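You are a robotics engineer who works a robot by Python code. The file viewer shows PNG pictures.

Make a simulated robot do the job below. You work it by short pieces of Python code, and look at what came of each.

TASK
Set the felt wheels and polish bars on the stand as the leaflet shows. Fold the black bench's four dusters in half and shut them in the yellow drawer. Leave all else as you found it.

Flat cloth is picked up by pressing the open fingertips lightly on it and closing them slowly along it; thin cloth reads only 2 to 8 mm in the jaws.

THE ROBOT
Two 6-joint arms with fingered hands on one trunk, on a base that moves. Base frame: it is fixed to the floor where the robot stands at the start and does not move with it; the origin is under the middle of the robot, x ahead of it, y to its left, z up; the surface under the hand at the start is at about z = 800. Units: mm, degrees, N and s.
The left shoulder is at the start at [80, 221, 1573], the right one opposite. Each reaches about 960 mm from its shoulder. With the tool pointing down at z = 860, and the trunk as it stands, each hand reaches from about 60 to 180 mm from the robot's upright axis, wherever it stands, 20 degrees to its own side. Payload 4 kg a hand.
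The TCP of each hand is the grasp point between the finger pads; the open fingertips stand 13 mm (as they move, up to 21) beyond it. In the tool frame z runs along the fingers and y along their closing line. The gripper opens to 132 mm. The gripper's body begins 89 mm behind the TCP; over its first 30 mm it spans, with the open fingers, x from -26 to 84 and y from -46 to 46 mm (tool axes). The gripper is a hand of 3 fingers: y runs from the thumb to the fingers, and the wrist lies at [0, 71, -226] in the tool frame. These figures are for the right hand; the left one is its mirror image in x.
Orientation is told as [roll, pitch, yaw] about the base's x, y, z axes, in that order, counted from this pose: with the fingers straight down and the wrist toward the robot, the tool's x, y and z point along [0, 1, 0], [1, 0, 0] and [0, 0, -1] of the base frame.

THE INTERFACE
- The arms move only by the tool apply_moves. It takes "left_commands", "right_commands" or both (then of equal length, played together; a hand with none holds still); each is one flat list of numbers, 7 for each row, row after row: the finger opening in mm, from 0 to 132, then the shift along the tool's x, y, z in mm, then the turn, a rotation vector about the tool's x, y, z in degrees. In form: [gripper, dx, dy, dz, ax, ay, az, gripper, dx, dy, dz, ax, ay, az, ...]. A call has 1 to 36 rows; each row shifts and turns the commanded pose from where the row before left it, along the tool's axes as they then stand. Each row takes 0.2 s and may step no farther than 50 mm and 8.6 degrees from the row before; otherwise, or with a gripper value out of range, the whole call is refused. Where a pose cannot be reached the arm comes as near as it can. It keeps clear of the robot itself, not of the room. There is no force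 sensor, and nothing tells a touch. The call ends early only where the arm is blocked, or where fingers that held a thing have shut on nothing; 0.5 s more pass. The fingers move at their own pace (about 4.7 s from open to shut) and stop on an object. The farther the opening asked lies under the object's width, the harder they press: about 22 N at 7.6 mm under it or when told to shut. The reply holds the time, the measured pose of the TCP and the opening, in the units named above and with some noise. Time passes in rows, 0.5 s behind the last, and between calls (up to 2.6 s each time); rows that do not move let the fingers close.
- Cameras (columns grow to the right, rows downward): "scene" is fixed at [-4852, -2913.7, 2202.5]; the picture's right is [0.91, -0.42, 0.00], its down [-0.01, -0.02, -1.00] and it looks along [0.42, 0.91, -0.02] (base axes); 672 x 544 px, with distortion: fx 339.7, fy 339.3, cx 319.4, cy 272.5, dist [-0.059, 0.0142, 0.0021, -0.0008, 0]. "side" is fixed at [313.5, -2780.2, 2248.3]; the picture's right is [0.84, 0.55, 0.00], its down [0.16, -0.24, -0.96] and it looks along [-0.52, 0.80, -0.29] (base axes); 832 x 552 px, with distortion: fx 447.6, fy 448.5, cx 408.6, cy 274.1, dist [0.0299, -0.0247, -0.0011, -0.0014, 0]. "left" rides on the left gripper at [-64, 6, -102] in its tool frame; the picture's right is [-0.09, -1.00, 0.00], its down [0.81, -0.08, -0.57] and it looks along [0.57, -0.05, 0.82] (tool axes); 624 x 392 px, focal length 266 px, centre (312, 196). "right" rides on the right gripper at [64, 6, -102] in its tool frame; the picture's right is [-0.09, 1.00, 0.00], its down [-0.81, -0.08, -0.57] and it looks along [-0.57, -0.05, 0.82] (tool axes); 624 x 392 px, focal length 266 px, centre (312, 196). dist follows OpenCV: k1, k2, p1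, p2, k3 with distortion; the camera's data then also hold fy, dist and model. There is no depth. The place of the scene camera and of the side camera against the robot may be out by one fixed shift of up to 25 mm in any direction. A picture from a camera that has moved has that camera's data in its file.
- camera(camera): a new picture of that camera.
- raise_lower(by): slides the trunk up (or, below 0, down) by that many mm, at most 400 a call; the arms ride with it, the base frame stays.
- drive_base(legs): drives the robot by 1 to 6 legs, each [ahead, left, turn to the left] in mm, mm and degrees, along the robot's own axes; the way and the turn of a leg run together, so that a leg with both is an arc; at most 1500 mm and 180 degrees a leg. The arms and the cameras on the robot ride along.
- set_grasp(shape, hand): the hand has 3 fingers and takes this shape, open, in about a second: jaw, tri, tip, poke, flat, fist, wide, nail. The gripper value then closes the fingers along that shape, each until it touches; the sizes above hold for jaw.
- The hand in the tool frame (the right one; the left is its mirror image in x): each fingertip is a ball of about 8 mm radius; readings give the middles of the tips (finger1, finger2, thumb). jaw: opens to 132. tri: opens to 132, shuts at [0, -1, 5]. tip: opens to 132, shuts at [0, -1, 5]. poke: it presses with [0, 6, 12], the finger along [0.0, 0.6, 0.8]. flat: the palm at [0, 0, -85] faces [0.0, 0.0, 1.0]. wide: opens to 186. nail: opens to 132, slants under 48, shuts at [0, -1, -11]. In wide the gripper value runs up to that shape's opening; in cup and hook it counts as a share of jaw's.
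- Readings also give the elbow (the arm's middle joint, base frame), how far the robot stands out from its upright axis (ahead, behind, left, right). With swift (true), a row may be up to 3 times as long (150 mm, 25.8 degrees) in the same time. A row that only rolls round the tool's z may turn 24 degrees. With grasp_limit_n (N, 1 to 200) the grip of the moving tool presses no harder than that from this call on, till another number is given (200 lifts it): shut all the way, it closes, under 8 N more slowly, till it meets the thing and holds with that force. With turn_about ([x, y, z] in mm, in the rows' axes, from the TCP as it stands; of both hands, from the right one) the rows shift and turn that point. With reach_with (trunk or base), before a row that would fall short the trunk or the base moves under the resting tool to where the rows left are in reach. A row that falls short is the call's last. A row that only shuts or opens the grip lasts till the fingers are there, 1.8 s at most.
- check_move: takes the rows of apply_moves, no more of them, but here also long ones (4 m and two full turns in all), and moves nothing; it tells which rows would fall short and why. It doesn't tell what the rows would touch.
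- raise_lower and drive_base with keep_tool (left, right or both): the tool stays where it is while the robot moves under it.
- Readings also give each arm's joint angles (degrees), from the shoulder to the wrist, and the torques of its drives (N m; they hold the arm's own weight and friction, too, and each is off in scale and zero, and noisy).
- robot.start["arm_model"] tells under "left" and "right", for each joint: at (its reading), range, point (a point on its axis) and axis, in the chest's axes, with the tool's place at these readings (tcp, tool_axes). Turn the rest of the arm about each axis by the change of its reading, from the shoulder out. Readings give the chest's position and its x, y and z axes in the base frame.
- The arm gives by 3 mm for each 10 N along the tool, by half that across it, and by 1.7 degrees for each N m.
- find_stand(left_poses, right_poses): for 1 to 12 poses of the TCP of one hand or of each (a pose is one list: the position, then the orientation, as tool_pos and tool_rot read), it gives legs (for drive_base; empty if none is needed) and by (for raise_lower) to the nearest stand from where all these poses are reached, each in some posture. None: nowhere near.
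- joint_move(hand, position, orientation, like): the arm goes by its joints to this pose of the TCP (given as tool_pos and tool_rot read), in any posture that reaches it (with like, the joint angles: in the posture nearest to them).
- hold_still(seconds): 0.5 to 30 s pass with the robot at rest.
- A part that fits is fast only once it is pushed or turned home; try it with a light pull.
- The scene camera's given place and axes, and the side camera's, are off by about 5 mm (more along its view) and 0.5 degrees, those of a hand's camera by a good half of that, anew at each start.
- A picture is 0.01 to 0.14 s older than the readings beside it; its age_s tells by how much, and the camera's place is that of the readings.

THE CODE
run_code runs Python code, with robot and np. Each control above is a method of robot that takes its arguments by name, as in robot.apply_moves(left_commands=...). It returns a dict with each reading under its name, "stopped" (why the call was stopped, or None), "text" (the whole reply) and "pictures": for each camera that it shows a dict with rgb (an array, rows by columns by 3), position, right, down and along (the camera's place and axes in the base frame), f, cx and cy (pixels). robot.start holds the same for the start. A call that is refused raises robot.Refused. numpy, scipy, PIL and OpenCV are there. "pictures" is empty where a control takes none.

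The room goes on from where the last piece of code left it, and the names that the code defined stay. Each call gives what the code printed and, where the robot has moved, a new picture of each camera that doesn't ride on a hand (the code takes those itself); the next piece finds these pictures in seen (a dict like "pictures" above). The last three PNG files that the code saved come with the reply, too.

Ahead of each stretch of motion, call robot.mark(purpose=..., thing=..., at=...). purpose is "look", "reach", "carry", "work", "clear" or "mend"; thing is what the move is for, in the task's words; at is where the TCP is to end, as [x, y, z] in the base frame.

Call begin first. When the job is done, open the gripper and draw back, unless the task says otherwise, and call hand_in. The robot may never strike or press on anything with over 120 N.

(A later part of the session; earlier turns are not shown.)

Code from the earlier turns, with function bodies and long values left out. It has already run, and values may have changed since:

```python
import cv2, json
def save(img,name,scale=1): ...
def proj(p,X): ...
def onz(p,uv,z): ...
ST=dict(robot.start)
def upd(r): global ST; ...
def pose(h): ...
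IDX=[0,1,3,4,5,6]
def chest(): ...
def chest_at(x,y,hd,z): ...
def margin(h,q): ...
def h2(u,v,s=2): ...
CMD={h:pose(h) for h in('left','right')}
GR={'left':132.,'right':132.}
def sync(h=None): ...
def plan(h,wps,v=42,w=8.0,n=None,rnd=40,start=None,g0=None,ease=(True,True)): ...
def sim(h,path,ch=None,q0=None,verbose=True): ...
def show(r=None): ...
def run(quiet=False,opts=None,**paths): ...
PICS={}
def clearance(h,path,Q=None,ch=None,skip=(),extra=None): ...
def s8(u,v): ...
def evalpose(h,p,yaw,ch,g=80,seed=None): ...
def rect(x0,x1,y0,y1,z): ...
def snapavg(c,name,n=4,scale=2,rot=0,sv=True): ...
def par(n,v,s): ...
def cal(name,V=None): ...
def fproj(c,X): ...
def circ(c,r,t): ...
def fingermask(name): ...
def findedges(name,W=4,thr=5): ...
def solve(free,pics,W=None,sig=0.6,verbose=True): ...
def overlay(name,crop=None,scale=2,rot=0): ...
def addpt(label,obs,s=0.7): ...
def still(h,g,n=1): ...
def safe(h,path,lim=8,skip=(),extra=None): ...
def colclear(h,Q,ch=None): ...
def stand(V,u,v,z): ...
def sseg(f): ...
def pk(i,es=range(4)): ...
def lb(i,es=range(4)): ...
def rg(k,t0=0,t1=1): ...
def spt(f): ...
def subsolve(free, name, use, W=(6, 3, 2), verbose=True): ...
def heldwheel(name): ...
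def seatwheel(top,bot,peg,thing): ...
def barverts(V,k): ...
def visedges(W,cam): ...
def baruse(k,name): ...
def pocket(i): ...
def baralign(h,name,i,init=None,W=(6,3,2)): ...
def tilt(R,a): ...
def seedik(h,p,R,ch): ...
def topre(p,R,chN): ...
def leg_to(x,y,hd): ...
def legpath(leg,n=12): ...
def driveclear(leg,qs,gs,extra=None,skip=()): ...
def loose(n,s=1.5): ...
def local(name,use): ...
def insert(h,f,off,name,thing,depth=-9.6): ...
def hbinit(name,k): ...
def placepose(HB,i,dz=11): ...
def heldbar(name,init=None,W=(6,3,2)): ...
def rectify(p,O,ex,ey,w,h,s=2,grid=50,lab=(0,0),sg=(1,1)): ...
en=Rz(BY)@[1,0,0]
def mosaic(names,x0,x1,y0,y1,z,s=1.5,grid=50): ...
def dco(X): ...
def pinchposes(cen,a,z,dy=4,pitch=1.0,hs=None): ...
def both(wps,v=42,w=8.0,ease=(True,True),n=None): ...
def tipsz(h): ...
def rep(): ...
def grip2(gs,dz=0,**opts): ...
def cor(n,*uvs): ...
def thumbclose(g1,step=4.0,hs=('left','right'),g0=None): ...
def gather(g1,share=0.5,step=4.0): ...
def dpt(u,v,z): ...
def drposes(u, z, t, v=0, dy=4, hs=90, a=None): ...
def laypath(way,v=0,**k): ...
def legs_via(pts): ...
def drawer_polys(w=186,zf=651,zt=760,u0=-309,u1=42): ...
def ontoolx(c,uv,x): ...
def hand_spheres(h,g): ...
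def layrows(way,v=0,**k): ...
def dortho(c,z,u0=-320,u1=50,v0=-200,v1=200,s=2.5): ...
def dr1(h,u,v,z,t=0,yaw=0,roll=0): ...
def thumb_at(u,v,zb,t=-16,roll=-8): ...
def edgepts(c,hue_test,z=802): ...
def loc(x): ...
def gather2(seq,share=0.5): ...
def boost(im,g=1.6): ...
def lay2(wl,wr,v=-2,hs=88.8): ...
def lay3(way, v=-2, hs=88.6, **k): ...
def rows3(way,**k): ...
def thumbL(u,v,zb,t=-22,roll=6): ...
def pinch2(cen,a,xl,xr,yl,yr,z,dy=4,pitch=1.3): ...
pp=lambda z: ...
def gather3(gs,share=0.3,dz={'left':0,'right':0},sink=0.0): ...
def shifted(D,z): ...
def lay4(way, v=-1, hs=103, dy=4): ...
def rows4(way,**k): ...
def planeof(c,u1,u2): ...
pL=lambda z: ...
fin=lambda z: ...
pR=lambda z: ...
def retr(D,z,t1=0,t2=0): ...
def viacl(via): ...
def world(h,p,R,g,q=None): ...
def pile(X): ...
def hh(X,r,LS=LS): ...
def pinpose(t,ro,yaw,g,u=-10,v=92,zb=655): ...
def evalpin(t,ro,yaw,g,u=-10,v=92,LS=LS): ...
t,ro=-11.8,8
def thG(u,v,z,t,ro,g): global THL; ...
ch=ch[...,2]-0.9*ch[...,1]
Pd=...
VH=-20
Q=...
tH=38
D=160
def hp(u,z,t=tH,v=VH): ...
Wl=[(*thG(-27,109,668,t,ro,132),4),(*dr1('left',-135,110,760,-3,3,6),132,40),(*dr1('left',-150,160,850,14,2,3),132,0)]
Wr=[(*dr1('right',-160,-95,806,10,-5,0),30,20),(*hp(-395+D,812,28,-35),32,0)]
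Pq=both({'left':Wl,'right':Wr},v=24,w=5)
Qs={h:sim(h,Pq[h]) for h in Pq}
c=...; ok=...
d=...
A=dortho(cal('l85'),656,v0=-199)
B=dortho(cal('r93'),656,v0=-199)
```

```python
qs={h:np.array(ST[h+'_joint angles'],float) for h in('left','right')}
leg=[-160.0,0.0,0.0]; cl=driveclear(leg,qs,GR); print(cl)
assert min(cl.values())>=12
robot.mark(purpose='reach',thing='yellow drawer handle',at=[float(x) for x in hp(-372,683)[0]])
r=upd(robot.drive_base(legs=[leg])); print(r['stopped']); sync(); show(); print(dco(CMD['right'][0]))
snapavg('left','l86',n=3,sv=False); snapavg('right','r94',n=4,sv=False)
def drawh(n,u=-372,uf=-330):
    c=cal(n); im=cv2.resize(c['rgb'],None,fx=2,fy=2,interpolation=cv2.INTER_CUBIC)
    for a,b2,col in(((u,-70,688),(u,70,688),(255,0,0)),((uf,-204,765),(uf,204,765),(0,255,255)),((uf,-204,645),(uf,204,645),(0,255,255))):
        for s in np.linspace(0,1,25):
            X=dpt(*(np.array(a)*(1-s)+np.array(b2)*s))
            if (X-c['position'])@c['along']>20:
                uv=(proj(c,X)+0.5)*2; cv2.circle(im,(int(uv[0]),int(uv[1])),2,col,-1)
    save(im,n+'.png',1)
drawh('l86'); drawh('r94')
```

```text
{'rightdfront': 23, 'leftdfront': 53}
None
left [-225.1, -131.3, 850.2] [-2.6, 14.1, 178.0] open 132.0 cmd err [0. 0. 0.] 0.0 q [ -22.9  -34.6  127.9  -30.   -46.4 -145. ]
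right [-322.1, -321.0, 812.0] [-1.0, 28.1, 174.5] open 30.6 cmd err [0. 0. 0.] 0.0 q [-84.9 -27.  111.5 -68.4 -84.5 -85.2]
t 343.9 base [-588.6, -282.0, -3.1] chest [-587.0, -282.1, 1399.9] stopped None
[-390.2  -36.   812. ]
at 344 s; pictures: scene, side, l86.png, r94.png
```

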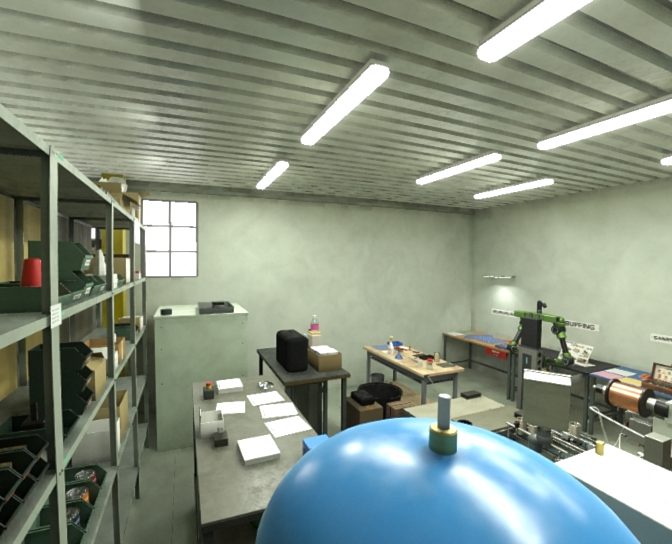

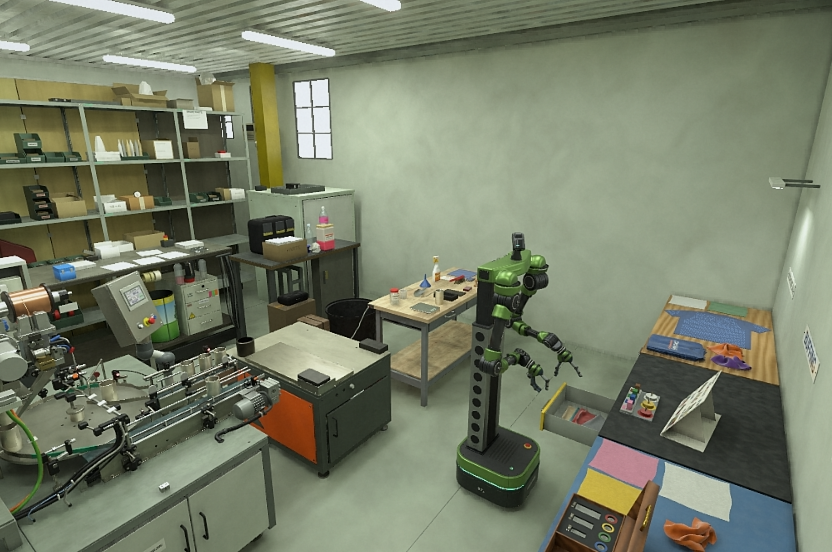

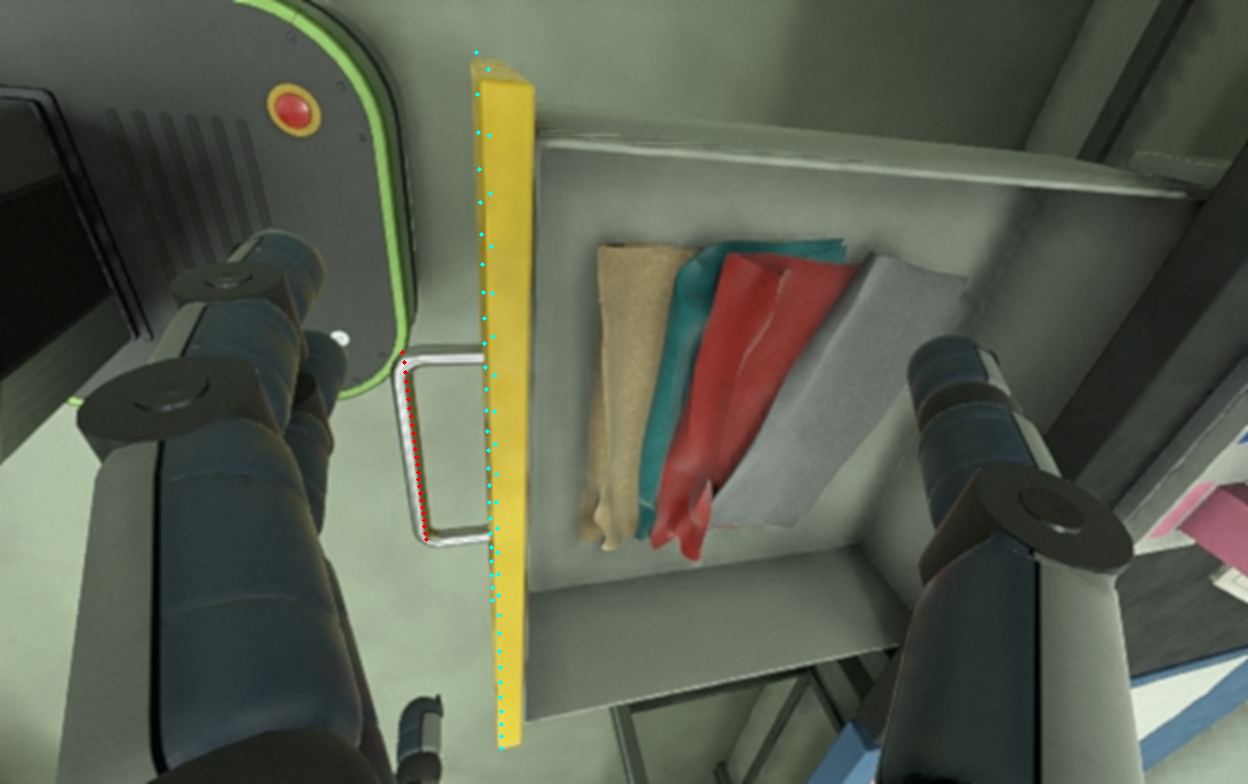

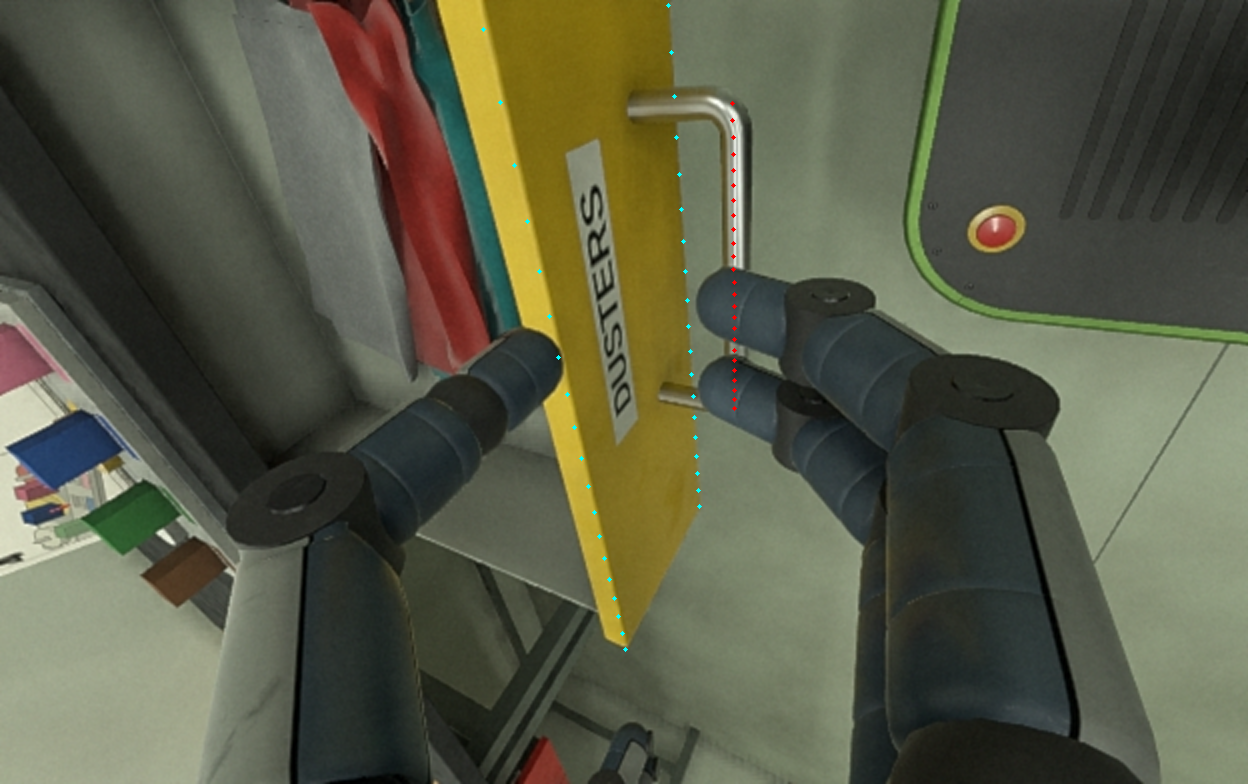

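```python
Pp=plan('right',[(*hp(-398,722),31,14),(*hp(-370.5,684),31,0)],v=22,w=4)
Q=sim('right',Pp); c=clearance('right',Pp,Q,chest()); print(c,colclear('right',Q).min())
assert min(v[0] for v in c.values())>=4
robot.mark(purpose='reach',thing='yellow drawer handle',at=[float(x) for x in Pp[-1][0]])
run(right=Pp+[(Pp[-1][0],Pp[-1][1],0)],opts=dict(grasp_limit_n=25))
print(ST['right_fingertips'])
snapavg('right','r95',n=3,sv=False); drawh('r95',-373.5,-331)
Pq2=plan('right',[(*hp(-50,684),0,0)],v=26); Q=sim('right',Pq2); print(clearance('right',Pq2,Q,chest(),skip=('dfront','dL','dR','dfloor','handle')))
print(min(hh(*world('right',*a,qa),LS=[world('left',*CMD['left'],132,np.array(ST['left_joint angles']))]) for a,qa in zip(Pq2,Q)))
```

```text
right rows 8 err 0.0 margin 13.8 jump 6.5 q [-86.7 -14.6  73.4 -80.5 -82.2 -58.4]
{'handle': (7, 6, 14), 'dfront': (8, 7, 14), 'dfloor': (46, 7, 14)} 116.77949138676962
left [-222.5, -131.3, 849.3] [-2.6, 14.0, 178.0] open 132.0 cmd err [ 2.6  0.  -0.9] 0.1 q [ -22.9  -34.5  127.9  -30.   -46.4 -145.1]
right [-297.2, -306.7, 681.4] [-1.4, 37.9, 174.3] open 0.0 cmd err [ 4.3 -0.6 -2.6] 0.2 q [-86.4 -14.3  72.9 -80.8 -82.  -58.3]
t 347.8 base [-588.3, -282.0, -3.1] chest [-583.1, -281.9, 1399.8] stopped None
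[[12.4, 4.1, 3.2], [-12.3, 3.2, 3.9], [1.1, -3.9, 2.1]]
right rows 14 err 0.0 margin 23.0 jump 6.4 q [ -32.9   15.8   38.4 -118.9  -39.1  -45.2]
{'table': (30, 13, 29)}
96.84827086777089
at 348 s; pictures: scene, side, r95.png
```

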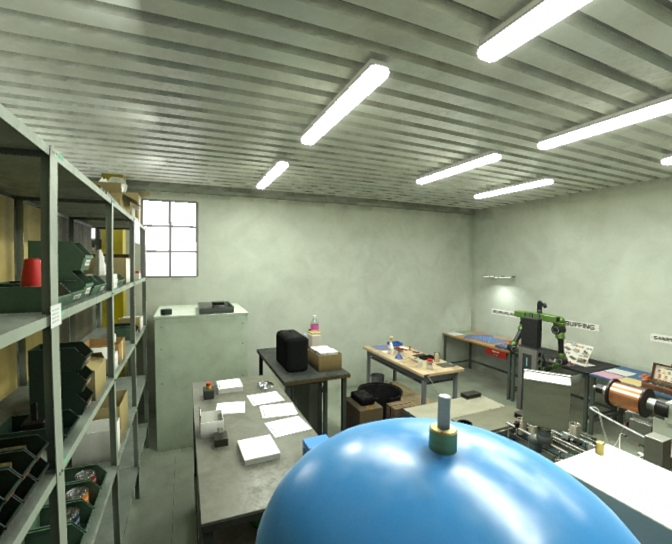

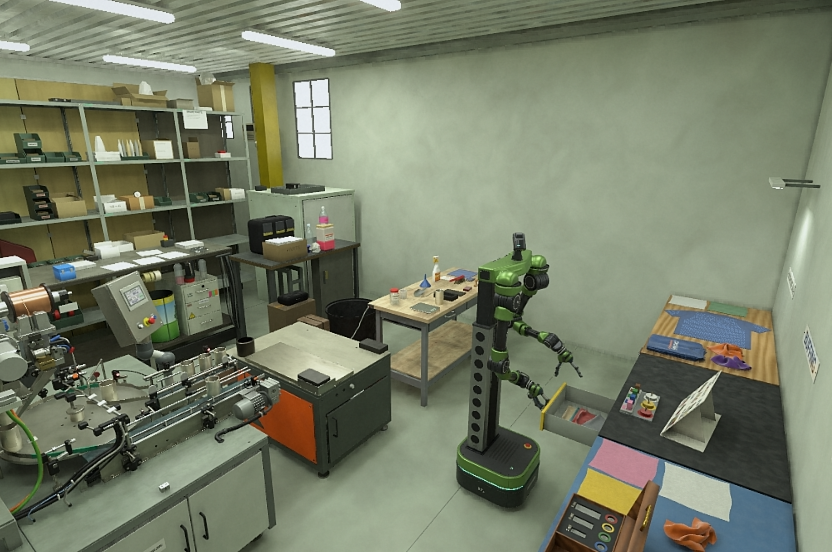

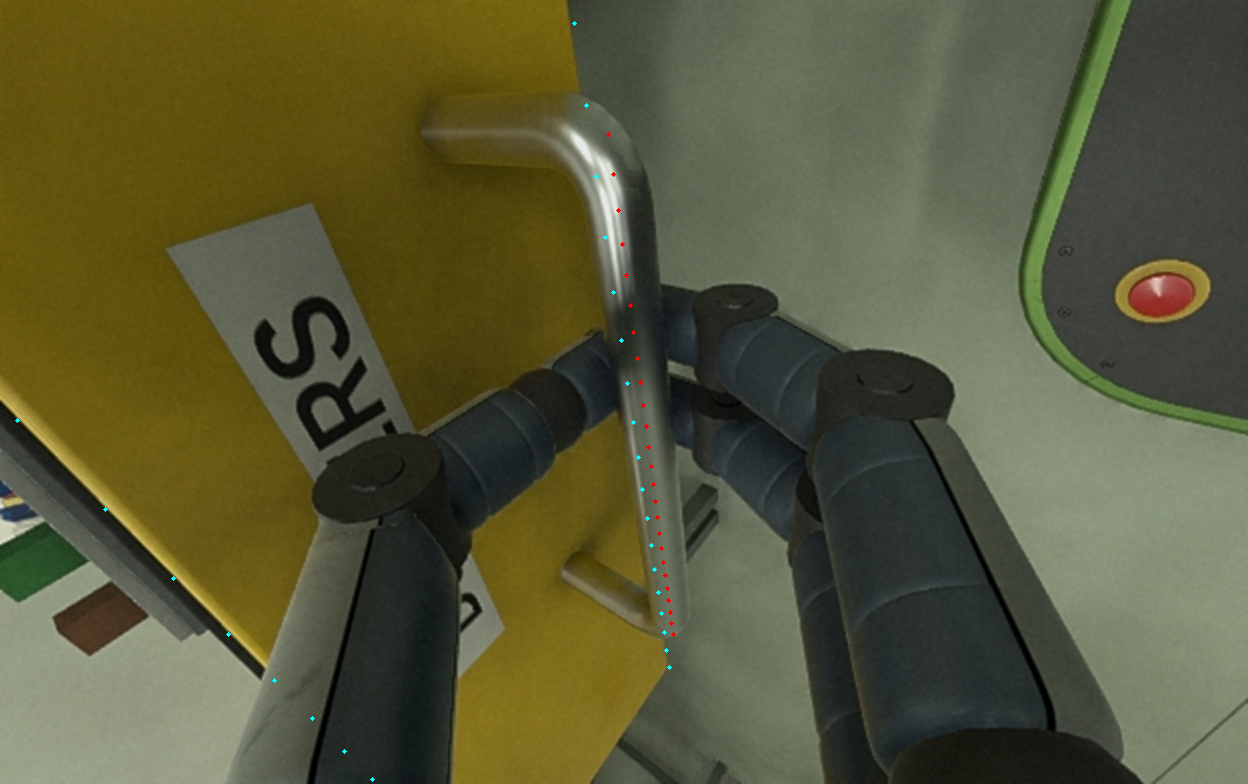

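```python
Pq2=plan('right',[(*hp(-335,686,44),0,15),(*hp(-52,686,44),0,0)],v=24,w=3); Q=sim('right',Pq2); c=clearance('right',Pq2,Q,chest(),skip=('dfront','dL','dR','dfloor','handle')); print(c,colclear('right',Q).min(),min(margin('right',q) for q in Q))
assert min(margin('right',q) for q in Q)>5
robot.mark(purpose='work',thing='yellow drawer (push shut)',at=[float(x) for x in hp(-35,686,44)[0]])
run(right=Pq2)
print(ST['right_fingertips'],dco(pose('right')[0]),{k:v for k,v in ST.items() if 'torq' in k})
snapavg('right','r96',n=3,sv=False); drawh('r96',-42,0); snapavg('left','l87',n=3,sv=False); drawh('l87',-42,0)
```

```text
right rows 15 err 0.0 margin 21.1 jump 6.8 q [ -34.2   17.7   30.9 -128.3  -47.5  -34.8]
{'table': (33, 14, 29)} 144.18208409075095 21.088091488407542
left [-223.3, -130.9, 849.6] [-2.6, 14.0, 178.0] open 132.0 cmd err [ 1.8  0.4 -0.6] 0.1 q [ -22.9  -34.6  127.9  -30.1  -46.4 -144.9]
right [17.6, -324.2, 684.2] [-1.8, 44.1, 174.0] open 0.0 cmd err [ 1.2  0.3 -1.8] 0.2 q [ -34.3   18.6   28.8 -129.1  -48.4  -33.8]
t 351.4 base [-588.4, -282.0, -3.1] chest [-583.8, -281.4, 1399.9] stopped None
[[11.6, 7.0, 4.7], [-11.7, 8.6, 6.4], [0.1, -4.7, 0.9]] [-50.9 -19.7 684.2] {'left_joint torques': [0.5, -1.52, 0.45, 6.77, -0.27, 0.64, -0.05], 'right_joint torques': [1.21, 17.45, 0.08, 7.46, -0.71, -1.76, -0.09]}
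at 351 s; pictures: scene, side, r96.png, l87.png
```

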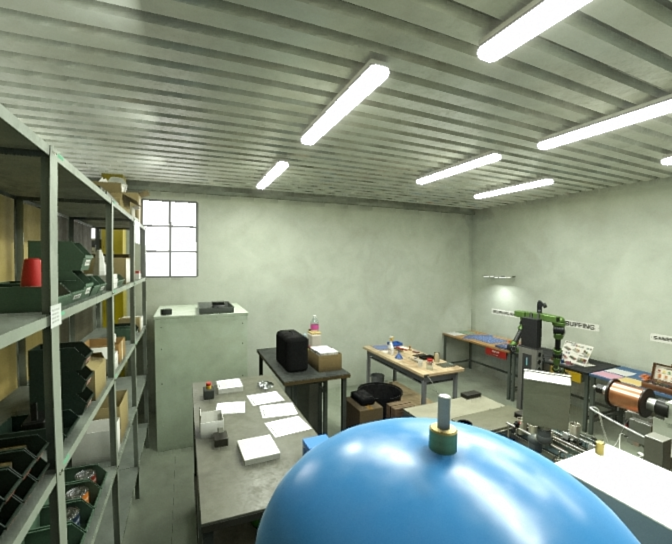

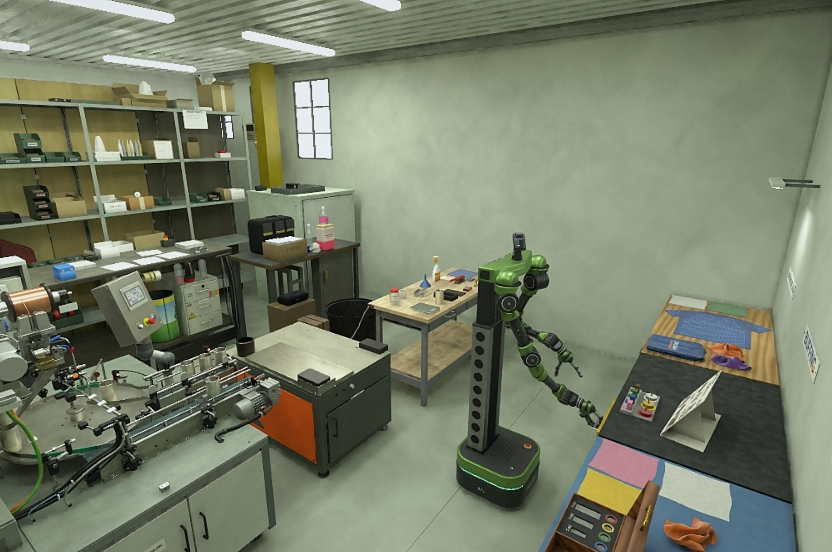

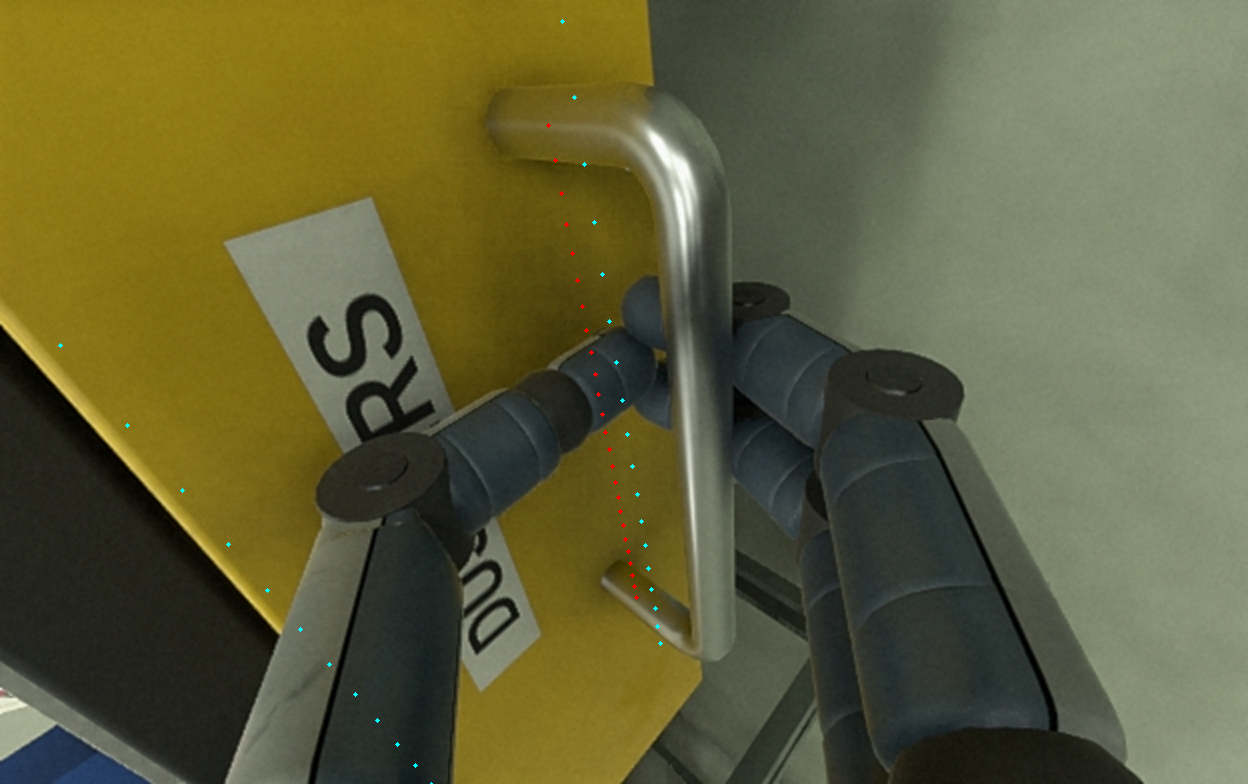

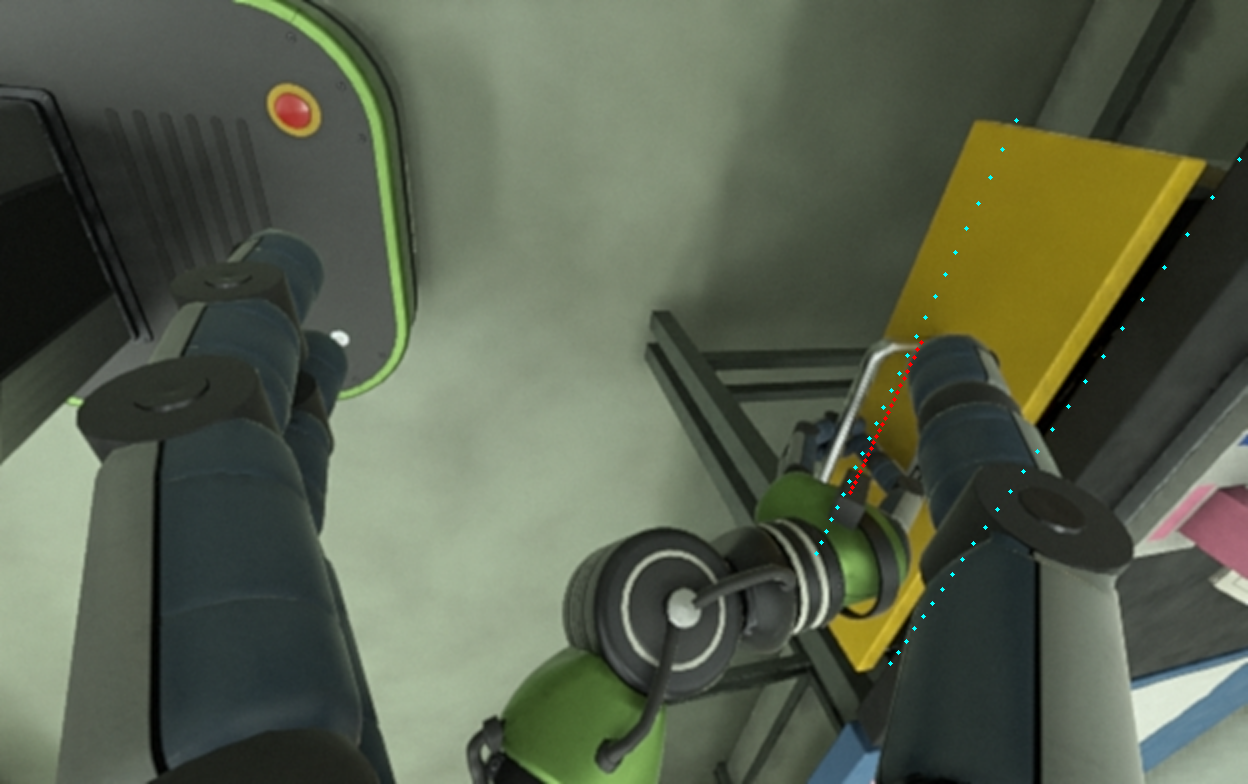

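```python
def dgap(ln,rn,pts):
    for n,uv,z,u0,nm in pts: print(nm,np.round(dco(onz(cal(n),h2(*uv),z))-[u0,0,0],1))
dgap('l87','r96',[('l87',(975,121),645,0,'low corner'),('l87',(1189,158),765,0,'top corner'),('l87',(850,412),688,-42,'bar L'),('r96',(698,300),688,-42,'bar R'),('r96',(712,600),688,-42,'bar R2'),('r96',(651,40),645,0,'low edge R'),('r96',(702,678),645,0,'low corner R')])
print('open state, same features:')
dgap('l86','r95',[('l86',(472,61),645,-330,'low corner'),('l86',(482,81),765,-330,'top corner'),('r95',(575,60),645,-330,'low edge R'),('r95',(667,668),645,-330,'low corner R')])
```

```text
low corner [-31.2 201.  645. ]
top corner [-31.5 202.  765. ]
bar L [-34.   13.5 688. ]
bar R [-31.4 -43.8 688. ]
bar R2 [-31.2  41.5 688. ]
low edge R [-29.3 -78.9 645. ]
low corner R [-29.2 204.7 645. ]
open state, same features:
low corner [ -1.7 200.2 645. ]
top corner [ -1.6 200.9 765. ]
low edge R [  0.4 -77.7 645. ]
low corner R [  0.3 206.4 645. ]
at 351 s; pictures: none, as the robot has not moved
```

```python
Pq2=[(*hp(u,686,44),0) for u in(-47,-39,-31,-25,-21.5,-19.5)]; Q=sim('right',Pq2); c=clearance('right',Pq2,Q,chest(),skip=('dfront','dL','dR','dfloor','handle')); print(c,[round(margin('right',q)) for q in Q])
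assert min(v[0] for v in c.values())>=10 and min(margin('right',q) for q in Q)>4
robot.mark(purpose='work',thing='yellow drawer (push shut)',at=[float(x) for x in Pq2[-1][0]])
run(right=Pq2)
print(ST['right_fingertips'],dco(pose('right')[0]),{k:v for k,v in ST.items() if 'torq' in k})
snapavg('right','r97',n=3,sv=False); drawh('r97',-42,0); snapavg('left','l88',n=3,sv=False); drawh('l88',-42,0)
```

```text
right rows 6 err 6.1 margin 0.0 jump 11.3 q [ -31.4   36.9    2.  -141.7  -57.7  -17. ]
{'table': (18, 5, 18)} [26, 21, 10, 1, 6, 0]
Traceback (most recent call last):
  File "code186", line 2, in <module>
    assert min(v[0] for v in c.values())>=10 and min(margin('right',q) for q in Q)>4
           ^^^^^^^^^^^^^^^^^^^^^^^^^^^^^^^^^^^^^^^^^^^^^^^^^^^^^^^^^^^^^^^^^^^^^^^^^
AssertionError
at 351 s; pictures: none, as the robot has not moved
```

```python
robot.mark(purpose='work',thing='yellow drawer (push shut)',at=[float(x) for x in hp(-19.5,686,44)[0]])
r=upd(robot.raise_lower(by=-45,keep_tool='right')); print(r['stopped']); p0=CMD['right'][0].copy(); sync(); show(); print(dco(CMD['right'][0]),dco(p0))
p,R=CMD['right']
Pq2=[(p+np.array(en)*d,R,0) for d in(5,13,21,27,30.5,32.5)]; Q=sim('right',Pq2); c=clearance('right',Pq2,Q,chest(),skip=('dfront','dL','dR','dfloor','handle')); print(c,[round(margin('right',q)) for q in Q])
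assert min(v[0] for v in c.values())>=10 and min(margin('right',q) for q in Q)>4 and abs(dco(p)[0]+51)<3
run(right=Pq2)
print(ST['right_fingertips'],dco(pose('right')[0]),{k:v for k,v in ST.items() if 'torq' in k})
snapavg('right','r97',n=3,sv=False); drawh('r97',-42,0); snapavg('left','l88',n=3,sv=False); drawh('l88',-42,0)
```

```text
None
left [-222.8, -131.6, 804.5] [-2.6, 14.0, 178.0] open 132.0 cmd err [0. 0. 0.] 0.0 q [ -23.   -34.5  127.9  -30.2  -46.5 -144.9]
right [17.7, -323.9, 682.9] [-1.7, 44.0, 174.1] open 0.0 cmd err [0. 0. 0.] 0.0 q [ -34.3    9.4   52.6 -116.4  -40.5  -51.3]
t 353.0 base [-588.4, -282.0, -3.1] chest [-583.4, -281.7, 1354.9] stopped None
[-50.8 -19.4 682.9] [-52. -20. 686.]
right rows 6 err 0.0 margin 42.0 jump 2.0 q [ -31.6   15.3   44.  -121.8  -39.6  -46. ]
{'table': (19, 5, 18)} [47, 45, 44, 43, 43, 42]
left [-222.9, -131.5, 804.3] [-2.6, 14.0, 178.1] open 132.0 cmd err [-0.1  0.1 -0.2] 0.1 q [ -23.   -34.5  127.8  -30.1  -46.5 -144.9]
right [48.8, -325.6, 682.4] [-1.8, 43.9, 174.1] open 0.0 cmd err [-1.3  0.2 -0.5] 0.1 q [ -31.8   14.9   44.7 -121.3  -39.5  -46.5]
t 354.9 base [-588.5, -282.0, -3.1] chest [-583.9, -281.5, 1354.8] stopped None
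[[12.2, 5.2, 3.8], [-12.7, 5.3, 4.3], [0.0, 1.3, -2.1]] [-19.6 -19.3 682.4] {'left_joint torques': [-0.14, -1.93, 0.44, 7.1, -0.43, 0.57, 0.01], 'right_joint torques': [1.3, 21.2, -0.02, 10.64, -1.42, -2.16, 0.05]}
at 355 s; pictures: scene, side, r97.png, l88.png
```

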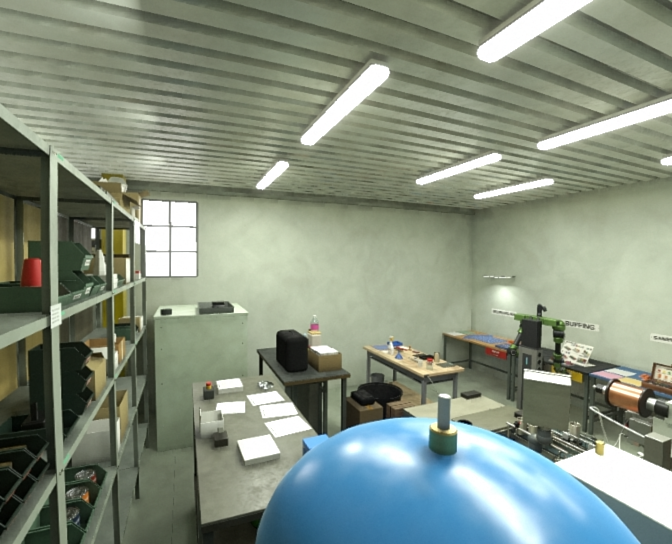

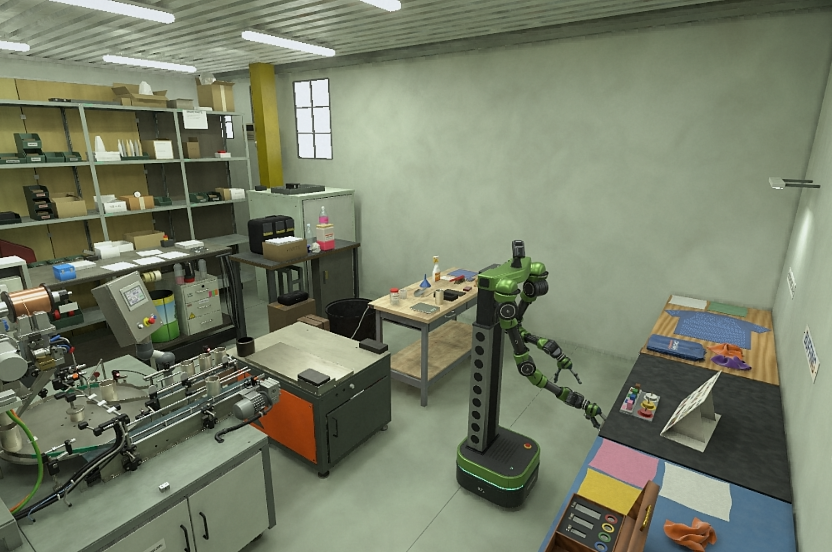

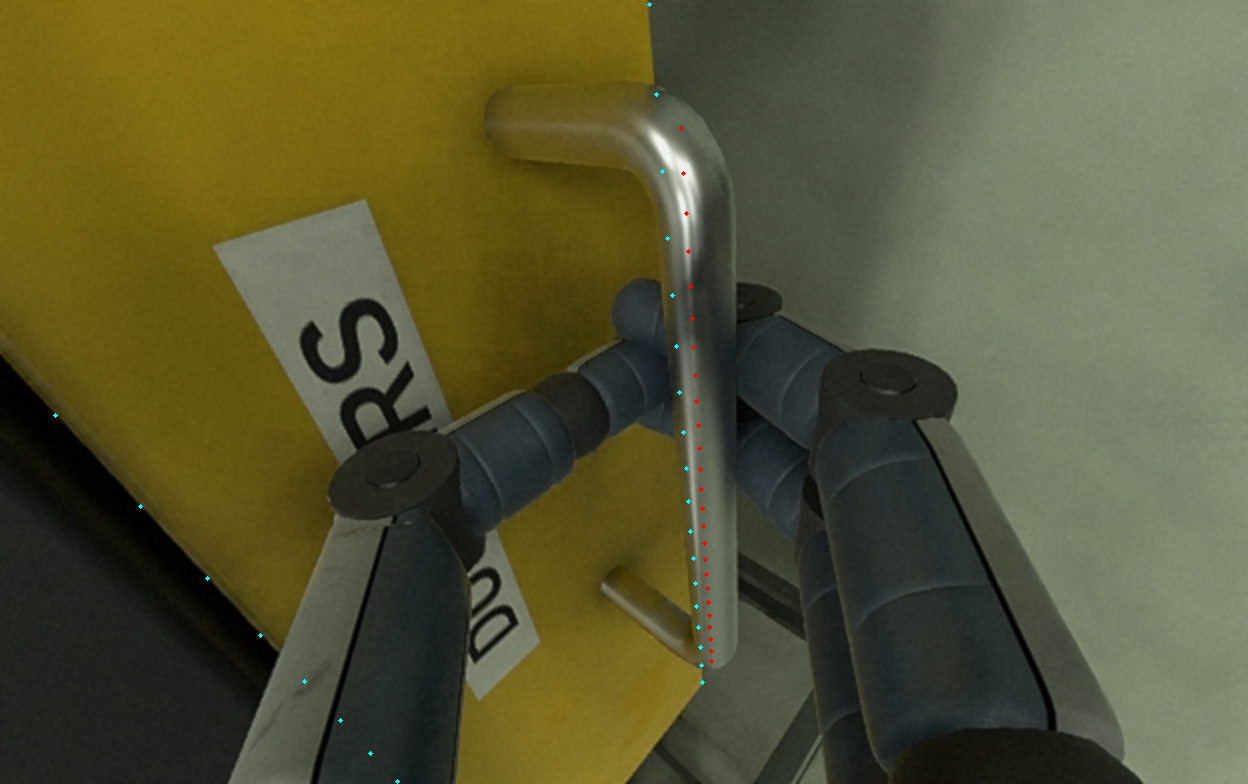

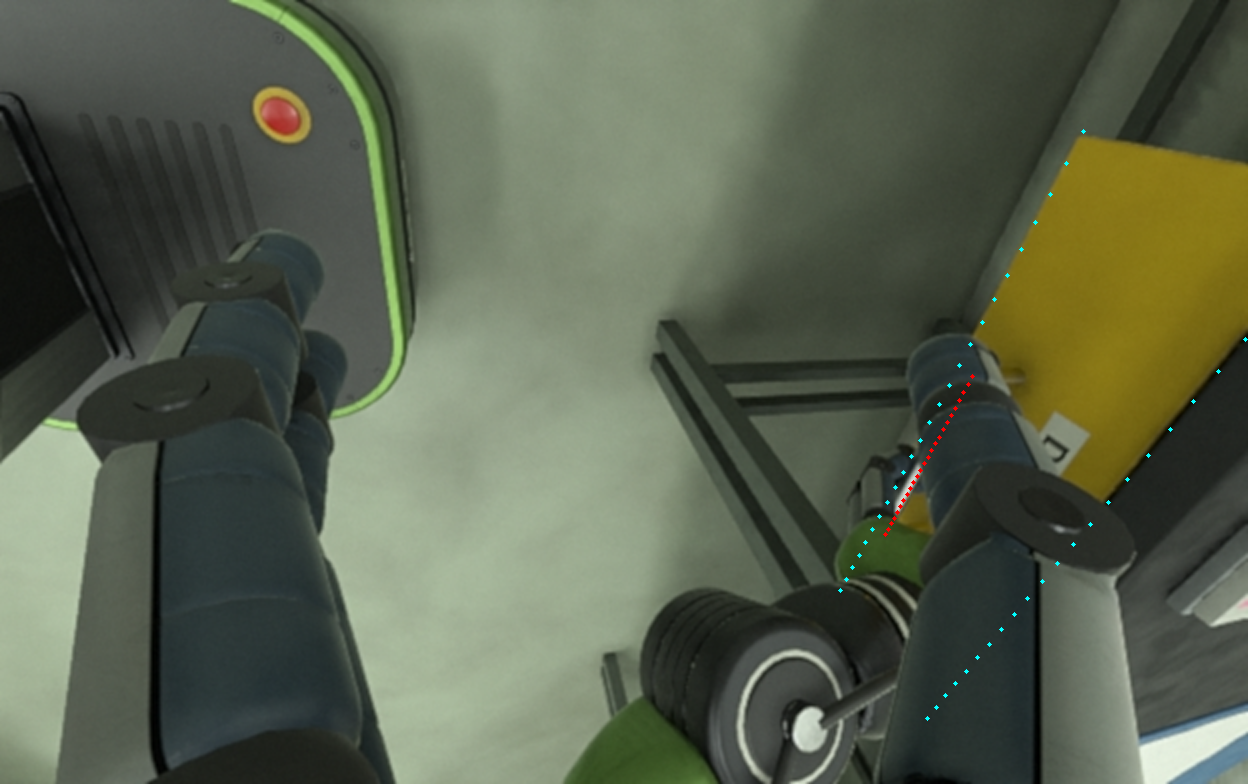

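```python
p,R=CMD['right']; E=np.array(en); Z=np.array([0,0,1.])
Pr=[(p+E*du+Z*dz,R,g) for du,dz,g in((-4,-1,8),(-6.5,-2,14),(-9.5,-3,20),(-13,-3,25),(-16,-2,28),(-18,-0.5,28))]
pa=Pr[-1][0]
Pr+=[(pa-R[:,2]*d,R,28) for d in(8,22)]
Pz=plan('right',[(pa-R[:,2]*70,R,40,30),(*dr1('right',-290,-150,805,14,-3,-2),100,0)],start=(Pr[-1][0],R),g0=28,v=28,w=5,ease=(False,True))
Pall=Pr+Pz
for pp,RR,g in Pr: print(np.round((dpt(-42,-20,688)-pp)@RR,1),g)
Q=sim('right',Pall); print(clearance('right',Pall,Q,chest(),skip=('dfront','dL','dR','dfloor','handle')),colclear('right',Q).min())
d=min(hh(*world('right',*a,qa),LS=[world('left',*CMD['left'],132,np.array(ST['left_joint angles']))]) for a,qa in zip(Pall,Q)); print(d)
assert d>30 and min(margin('right',q) for q in Q)>4
robot.mark(purpose='clear',thing='yellow drawer handle',at=[float(x) for x in Pall[-1][0]])
run(right=Pall)
snapavg('right','r98',n=4,sv=False); drawh('r98',-42,0); snapavg('left','l89',n=4,sv=False); drawh('l89',-42,0)
s_=snapavg('side','s19',n=8,sv=False); save(s_['rgb'][330:500,560:800].copy(),'s19c.png',5)
```

```text
[  1.    9.9 -18.1] 8
[  0.9   7.4 -17.1] 14
[  0.8   4.6 -15.7] 20
[  0.7   2.1 -13.3] 25
[  0.7   0.6 -10.5] 28
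[ 0.7  0.2 -8. ] 28
[ 0.7  0.2 -0. ] 28
[ 0.7  0.2 14. ] 28
right rows 20 err 0.0 margin 21.2 jump 9.4 q [ -29.6  -30.4  125.8  -34.7  -51.8 -137.1]
{'table': (17, 6, 29)} 159.71643440609003
100.11730582083035
left [-223.7, -132.0, 804.7] [-2.6, 14.0, 178.0] open 132.0 cmd err [-0.9 -0.4  0.2] 0.0 q [ -23.   -34.5  127.8  -30.1  -46.5 -144.9]
right [-228.4, -441.0, 807.9] [1.2, 14.1, 174.4] open 101.0 cmd err [ 0.3 -0.4  2.9] 0.3 q [ -29.7  -30.5  126.3  -34.3  -52.1 -137.7]
t 359.5 base [-588.5, -282.0, -3.1] chest [-585.2, -282.2, 1354.9] stopped None
at 360 s; pictures: scene, side, r98.png, l89.png, s19c.png
```

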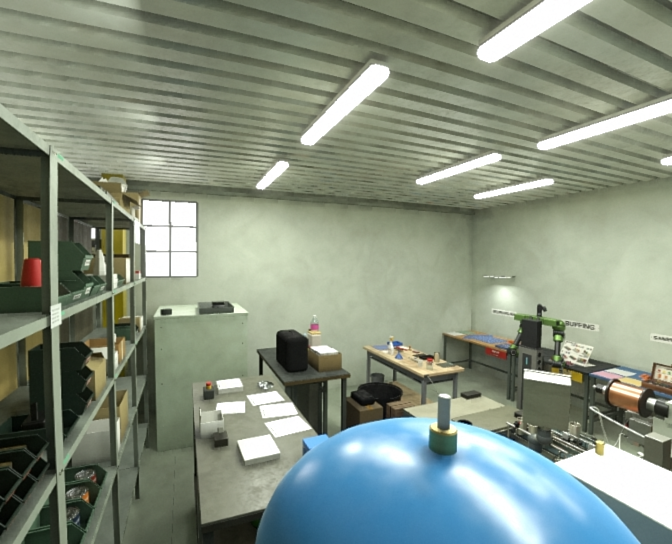

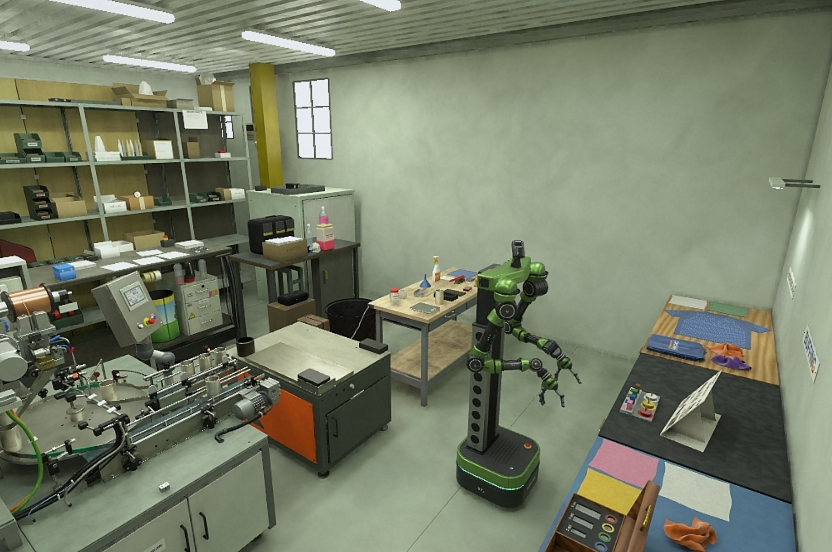

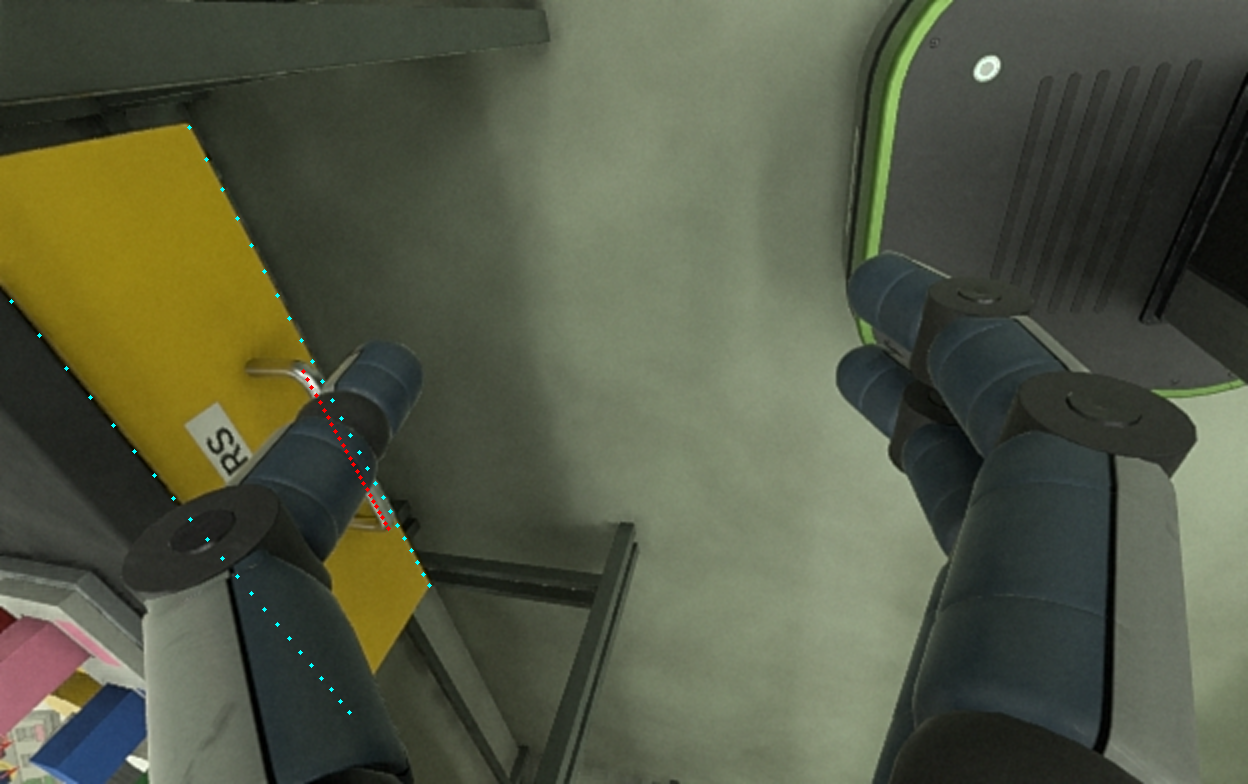

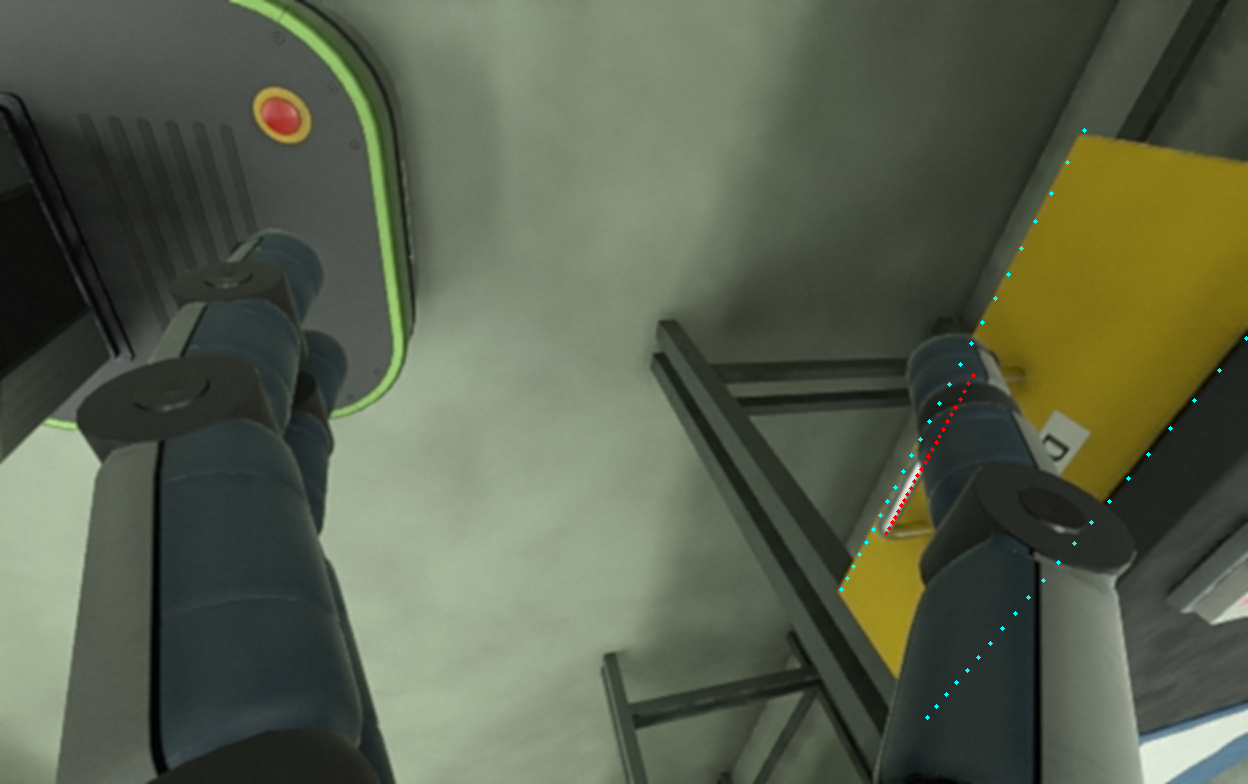

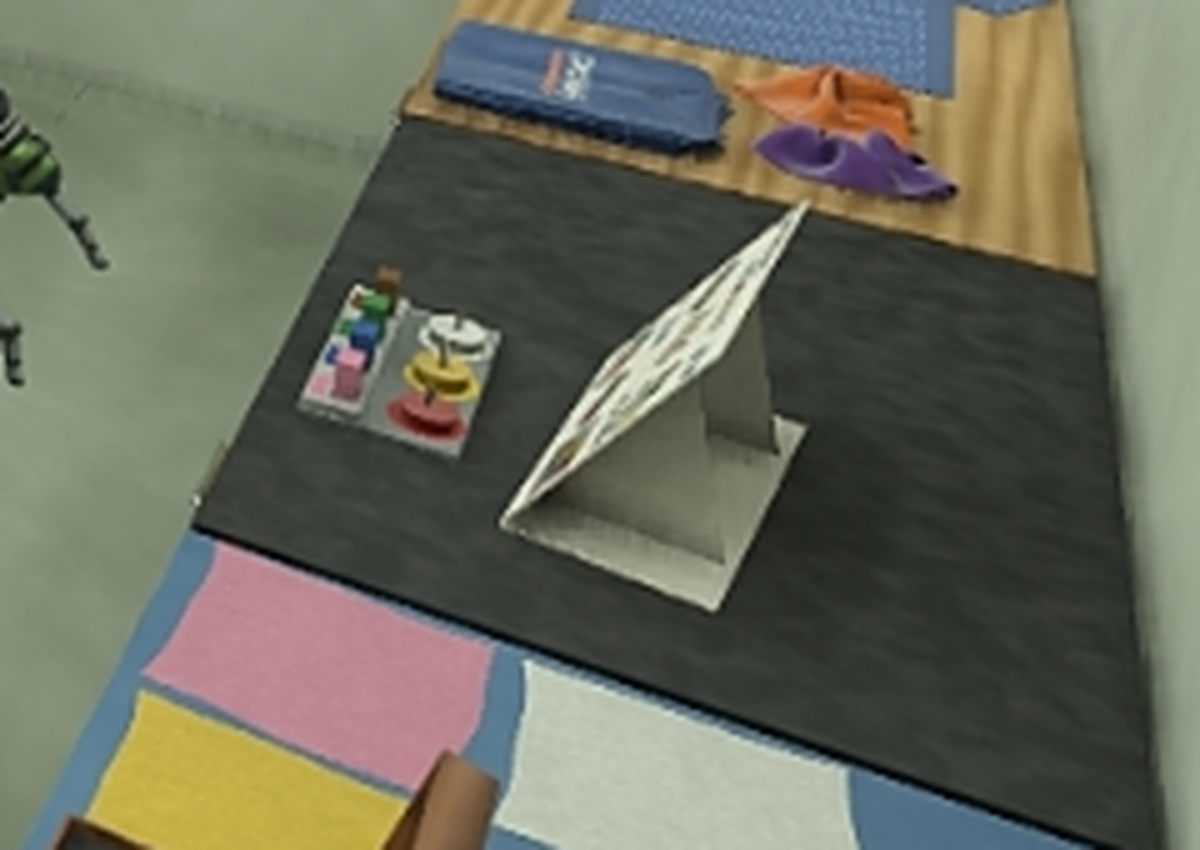

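```python
a=robot.start['pictures']['side']['rgb']; b_=PICS['s19']['rgb']
sl=np.s_[270:552,520:832]
save(np.hstack([a[sl],b_[sl]]),'cmp.png',3)
d=np.abs(cv2.GaussianBlur(a.astype(np.float32),(5,5),0)-cv2.GaussianBlur(b_.astype(np.float32),(5,5),0)).max(2)
save(np.repeat(np.clip(d*4,0,255).astype(np.uint8)[...,None],3,2),'diff.png',1)
```

```text
at 360 s; pictures: cmp.png, diff.png
```

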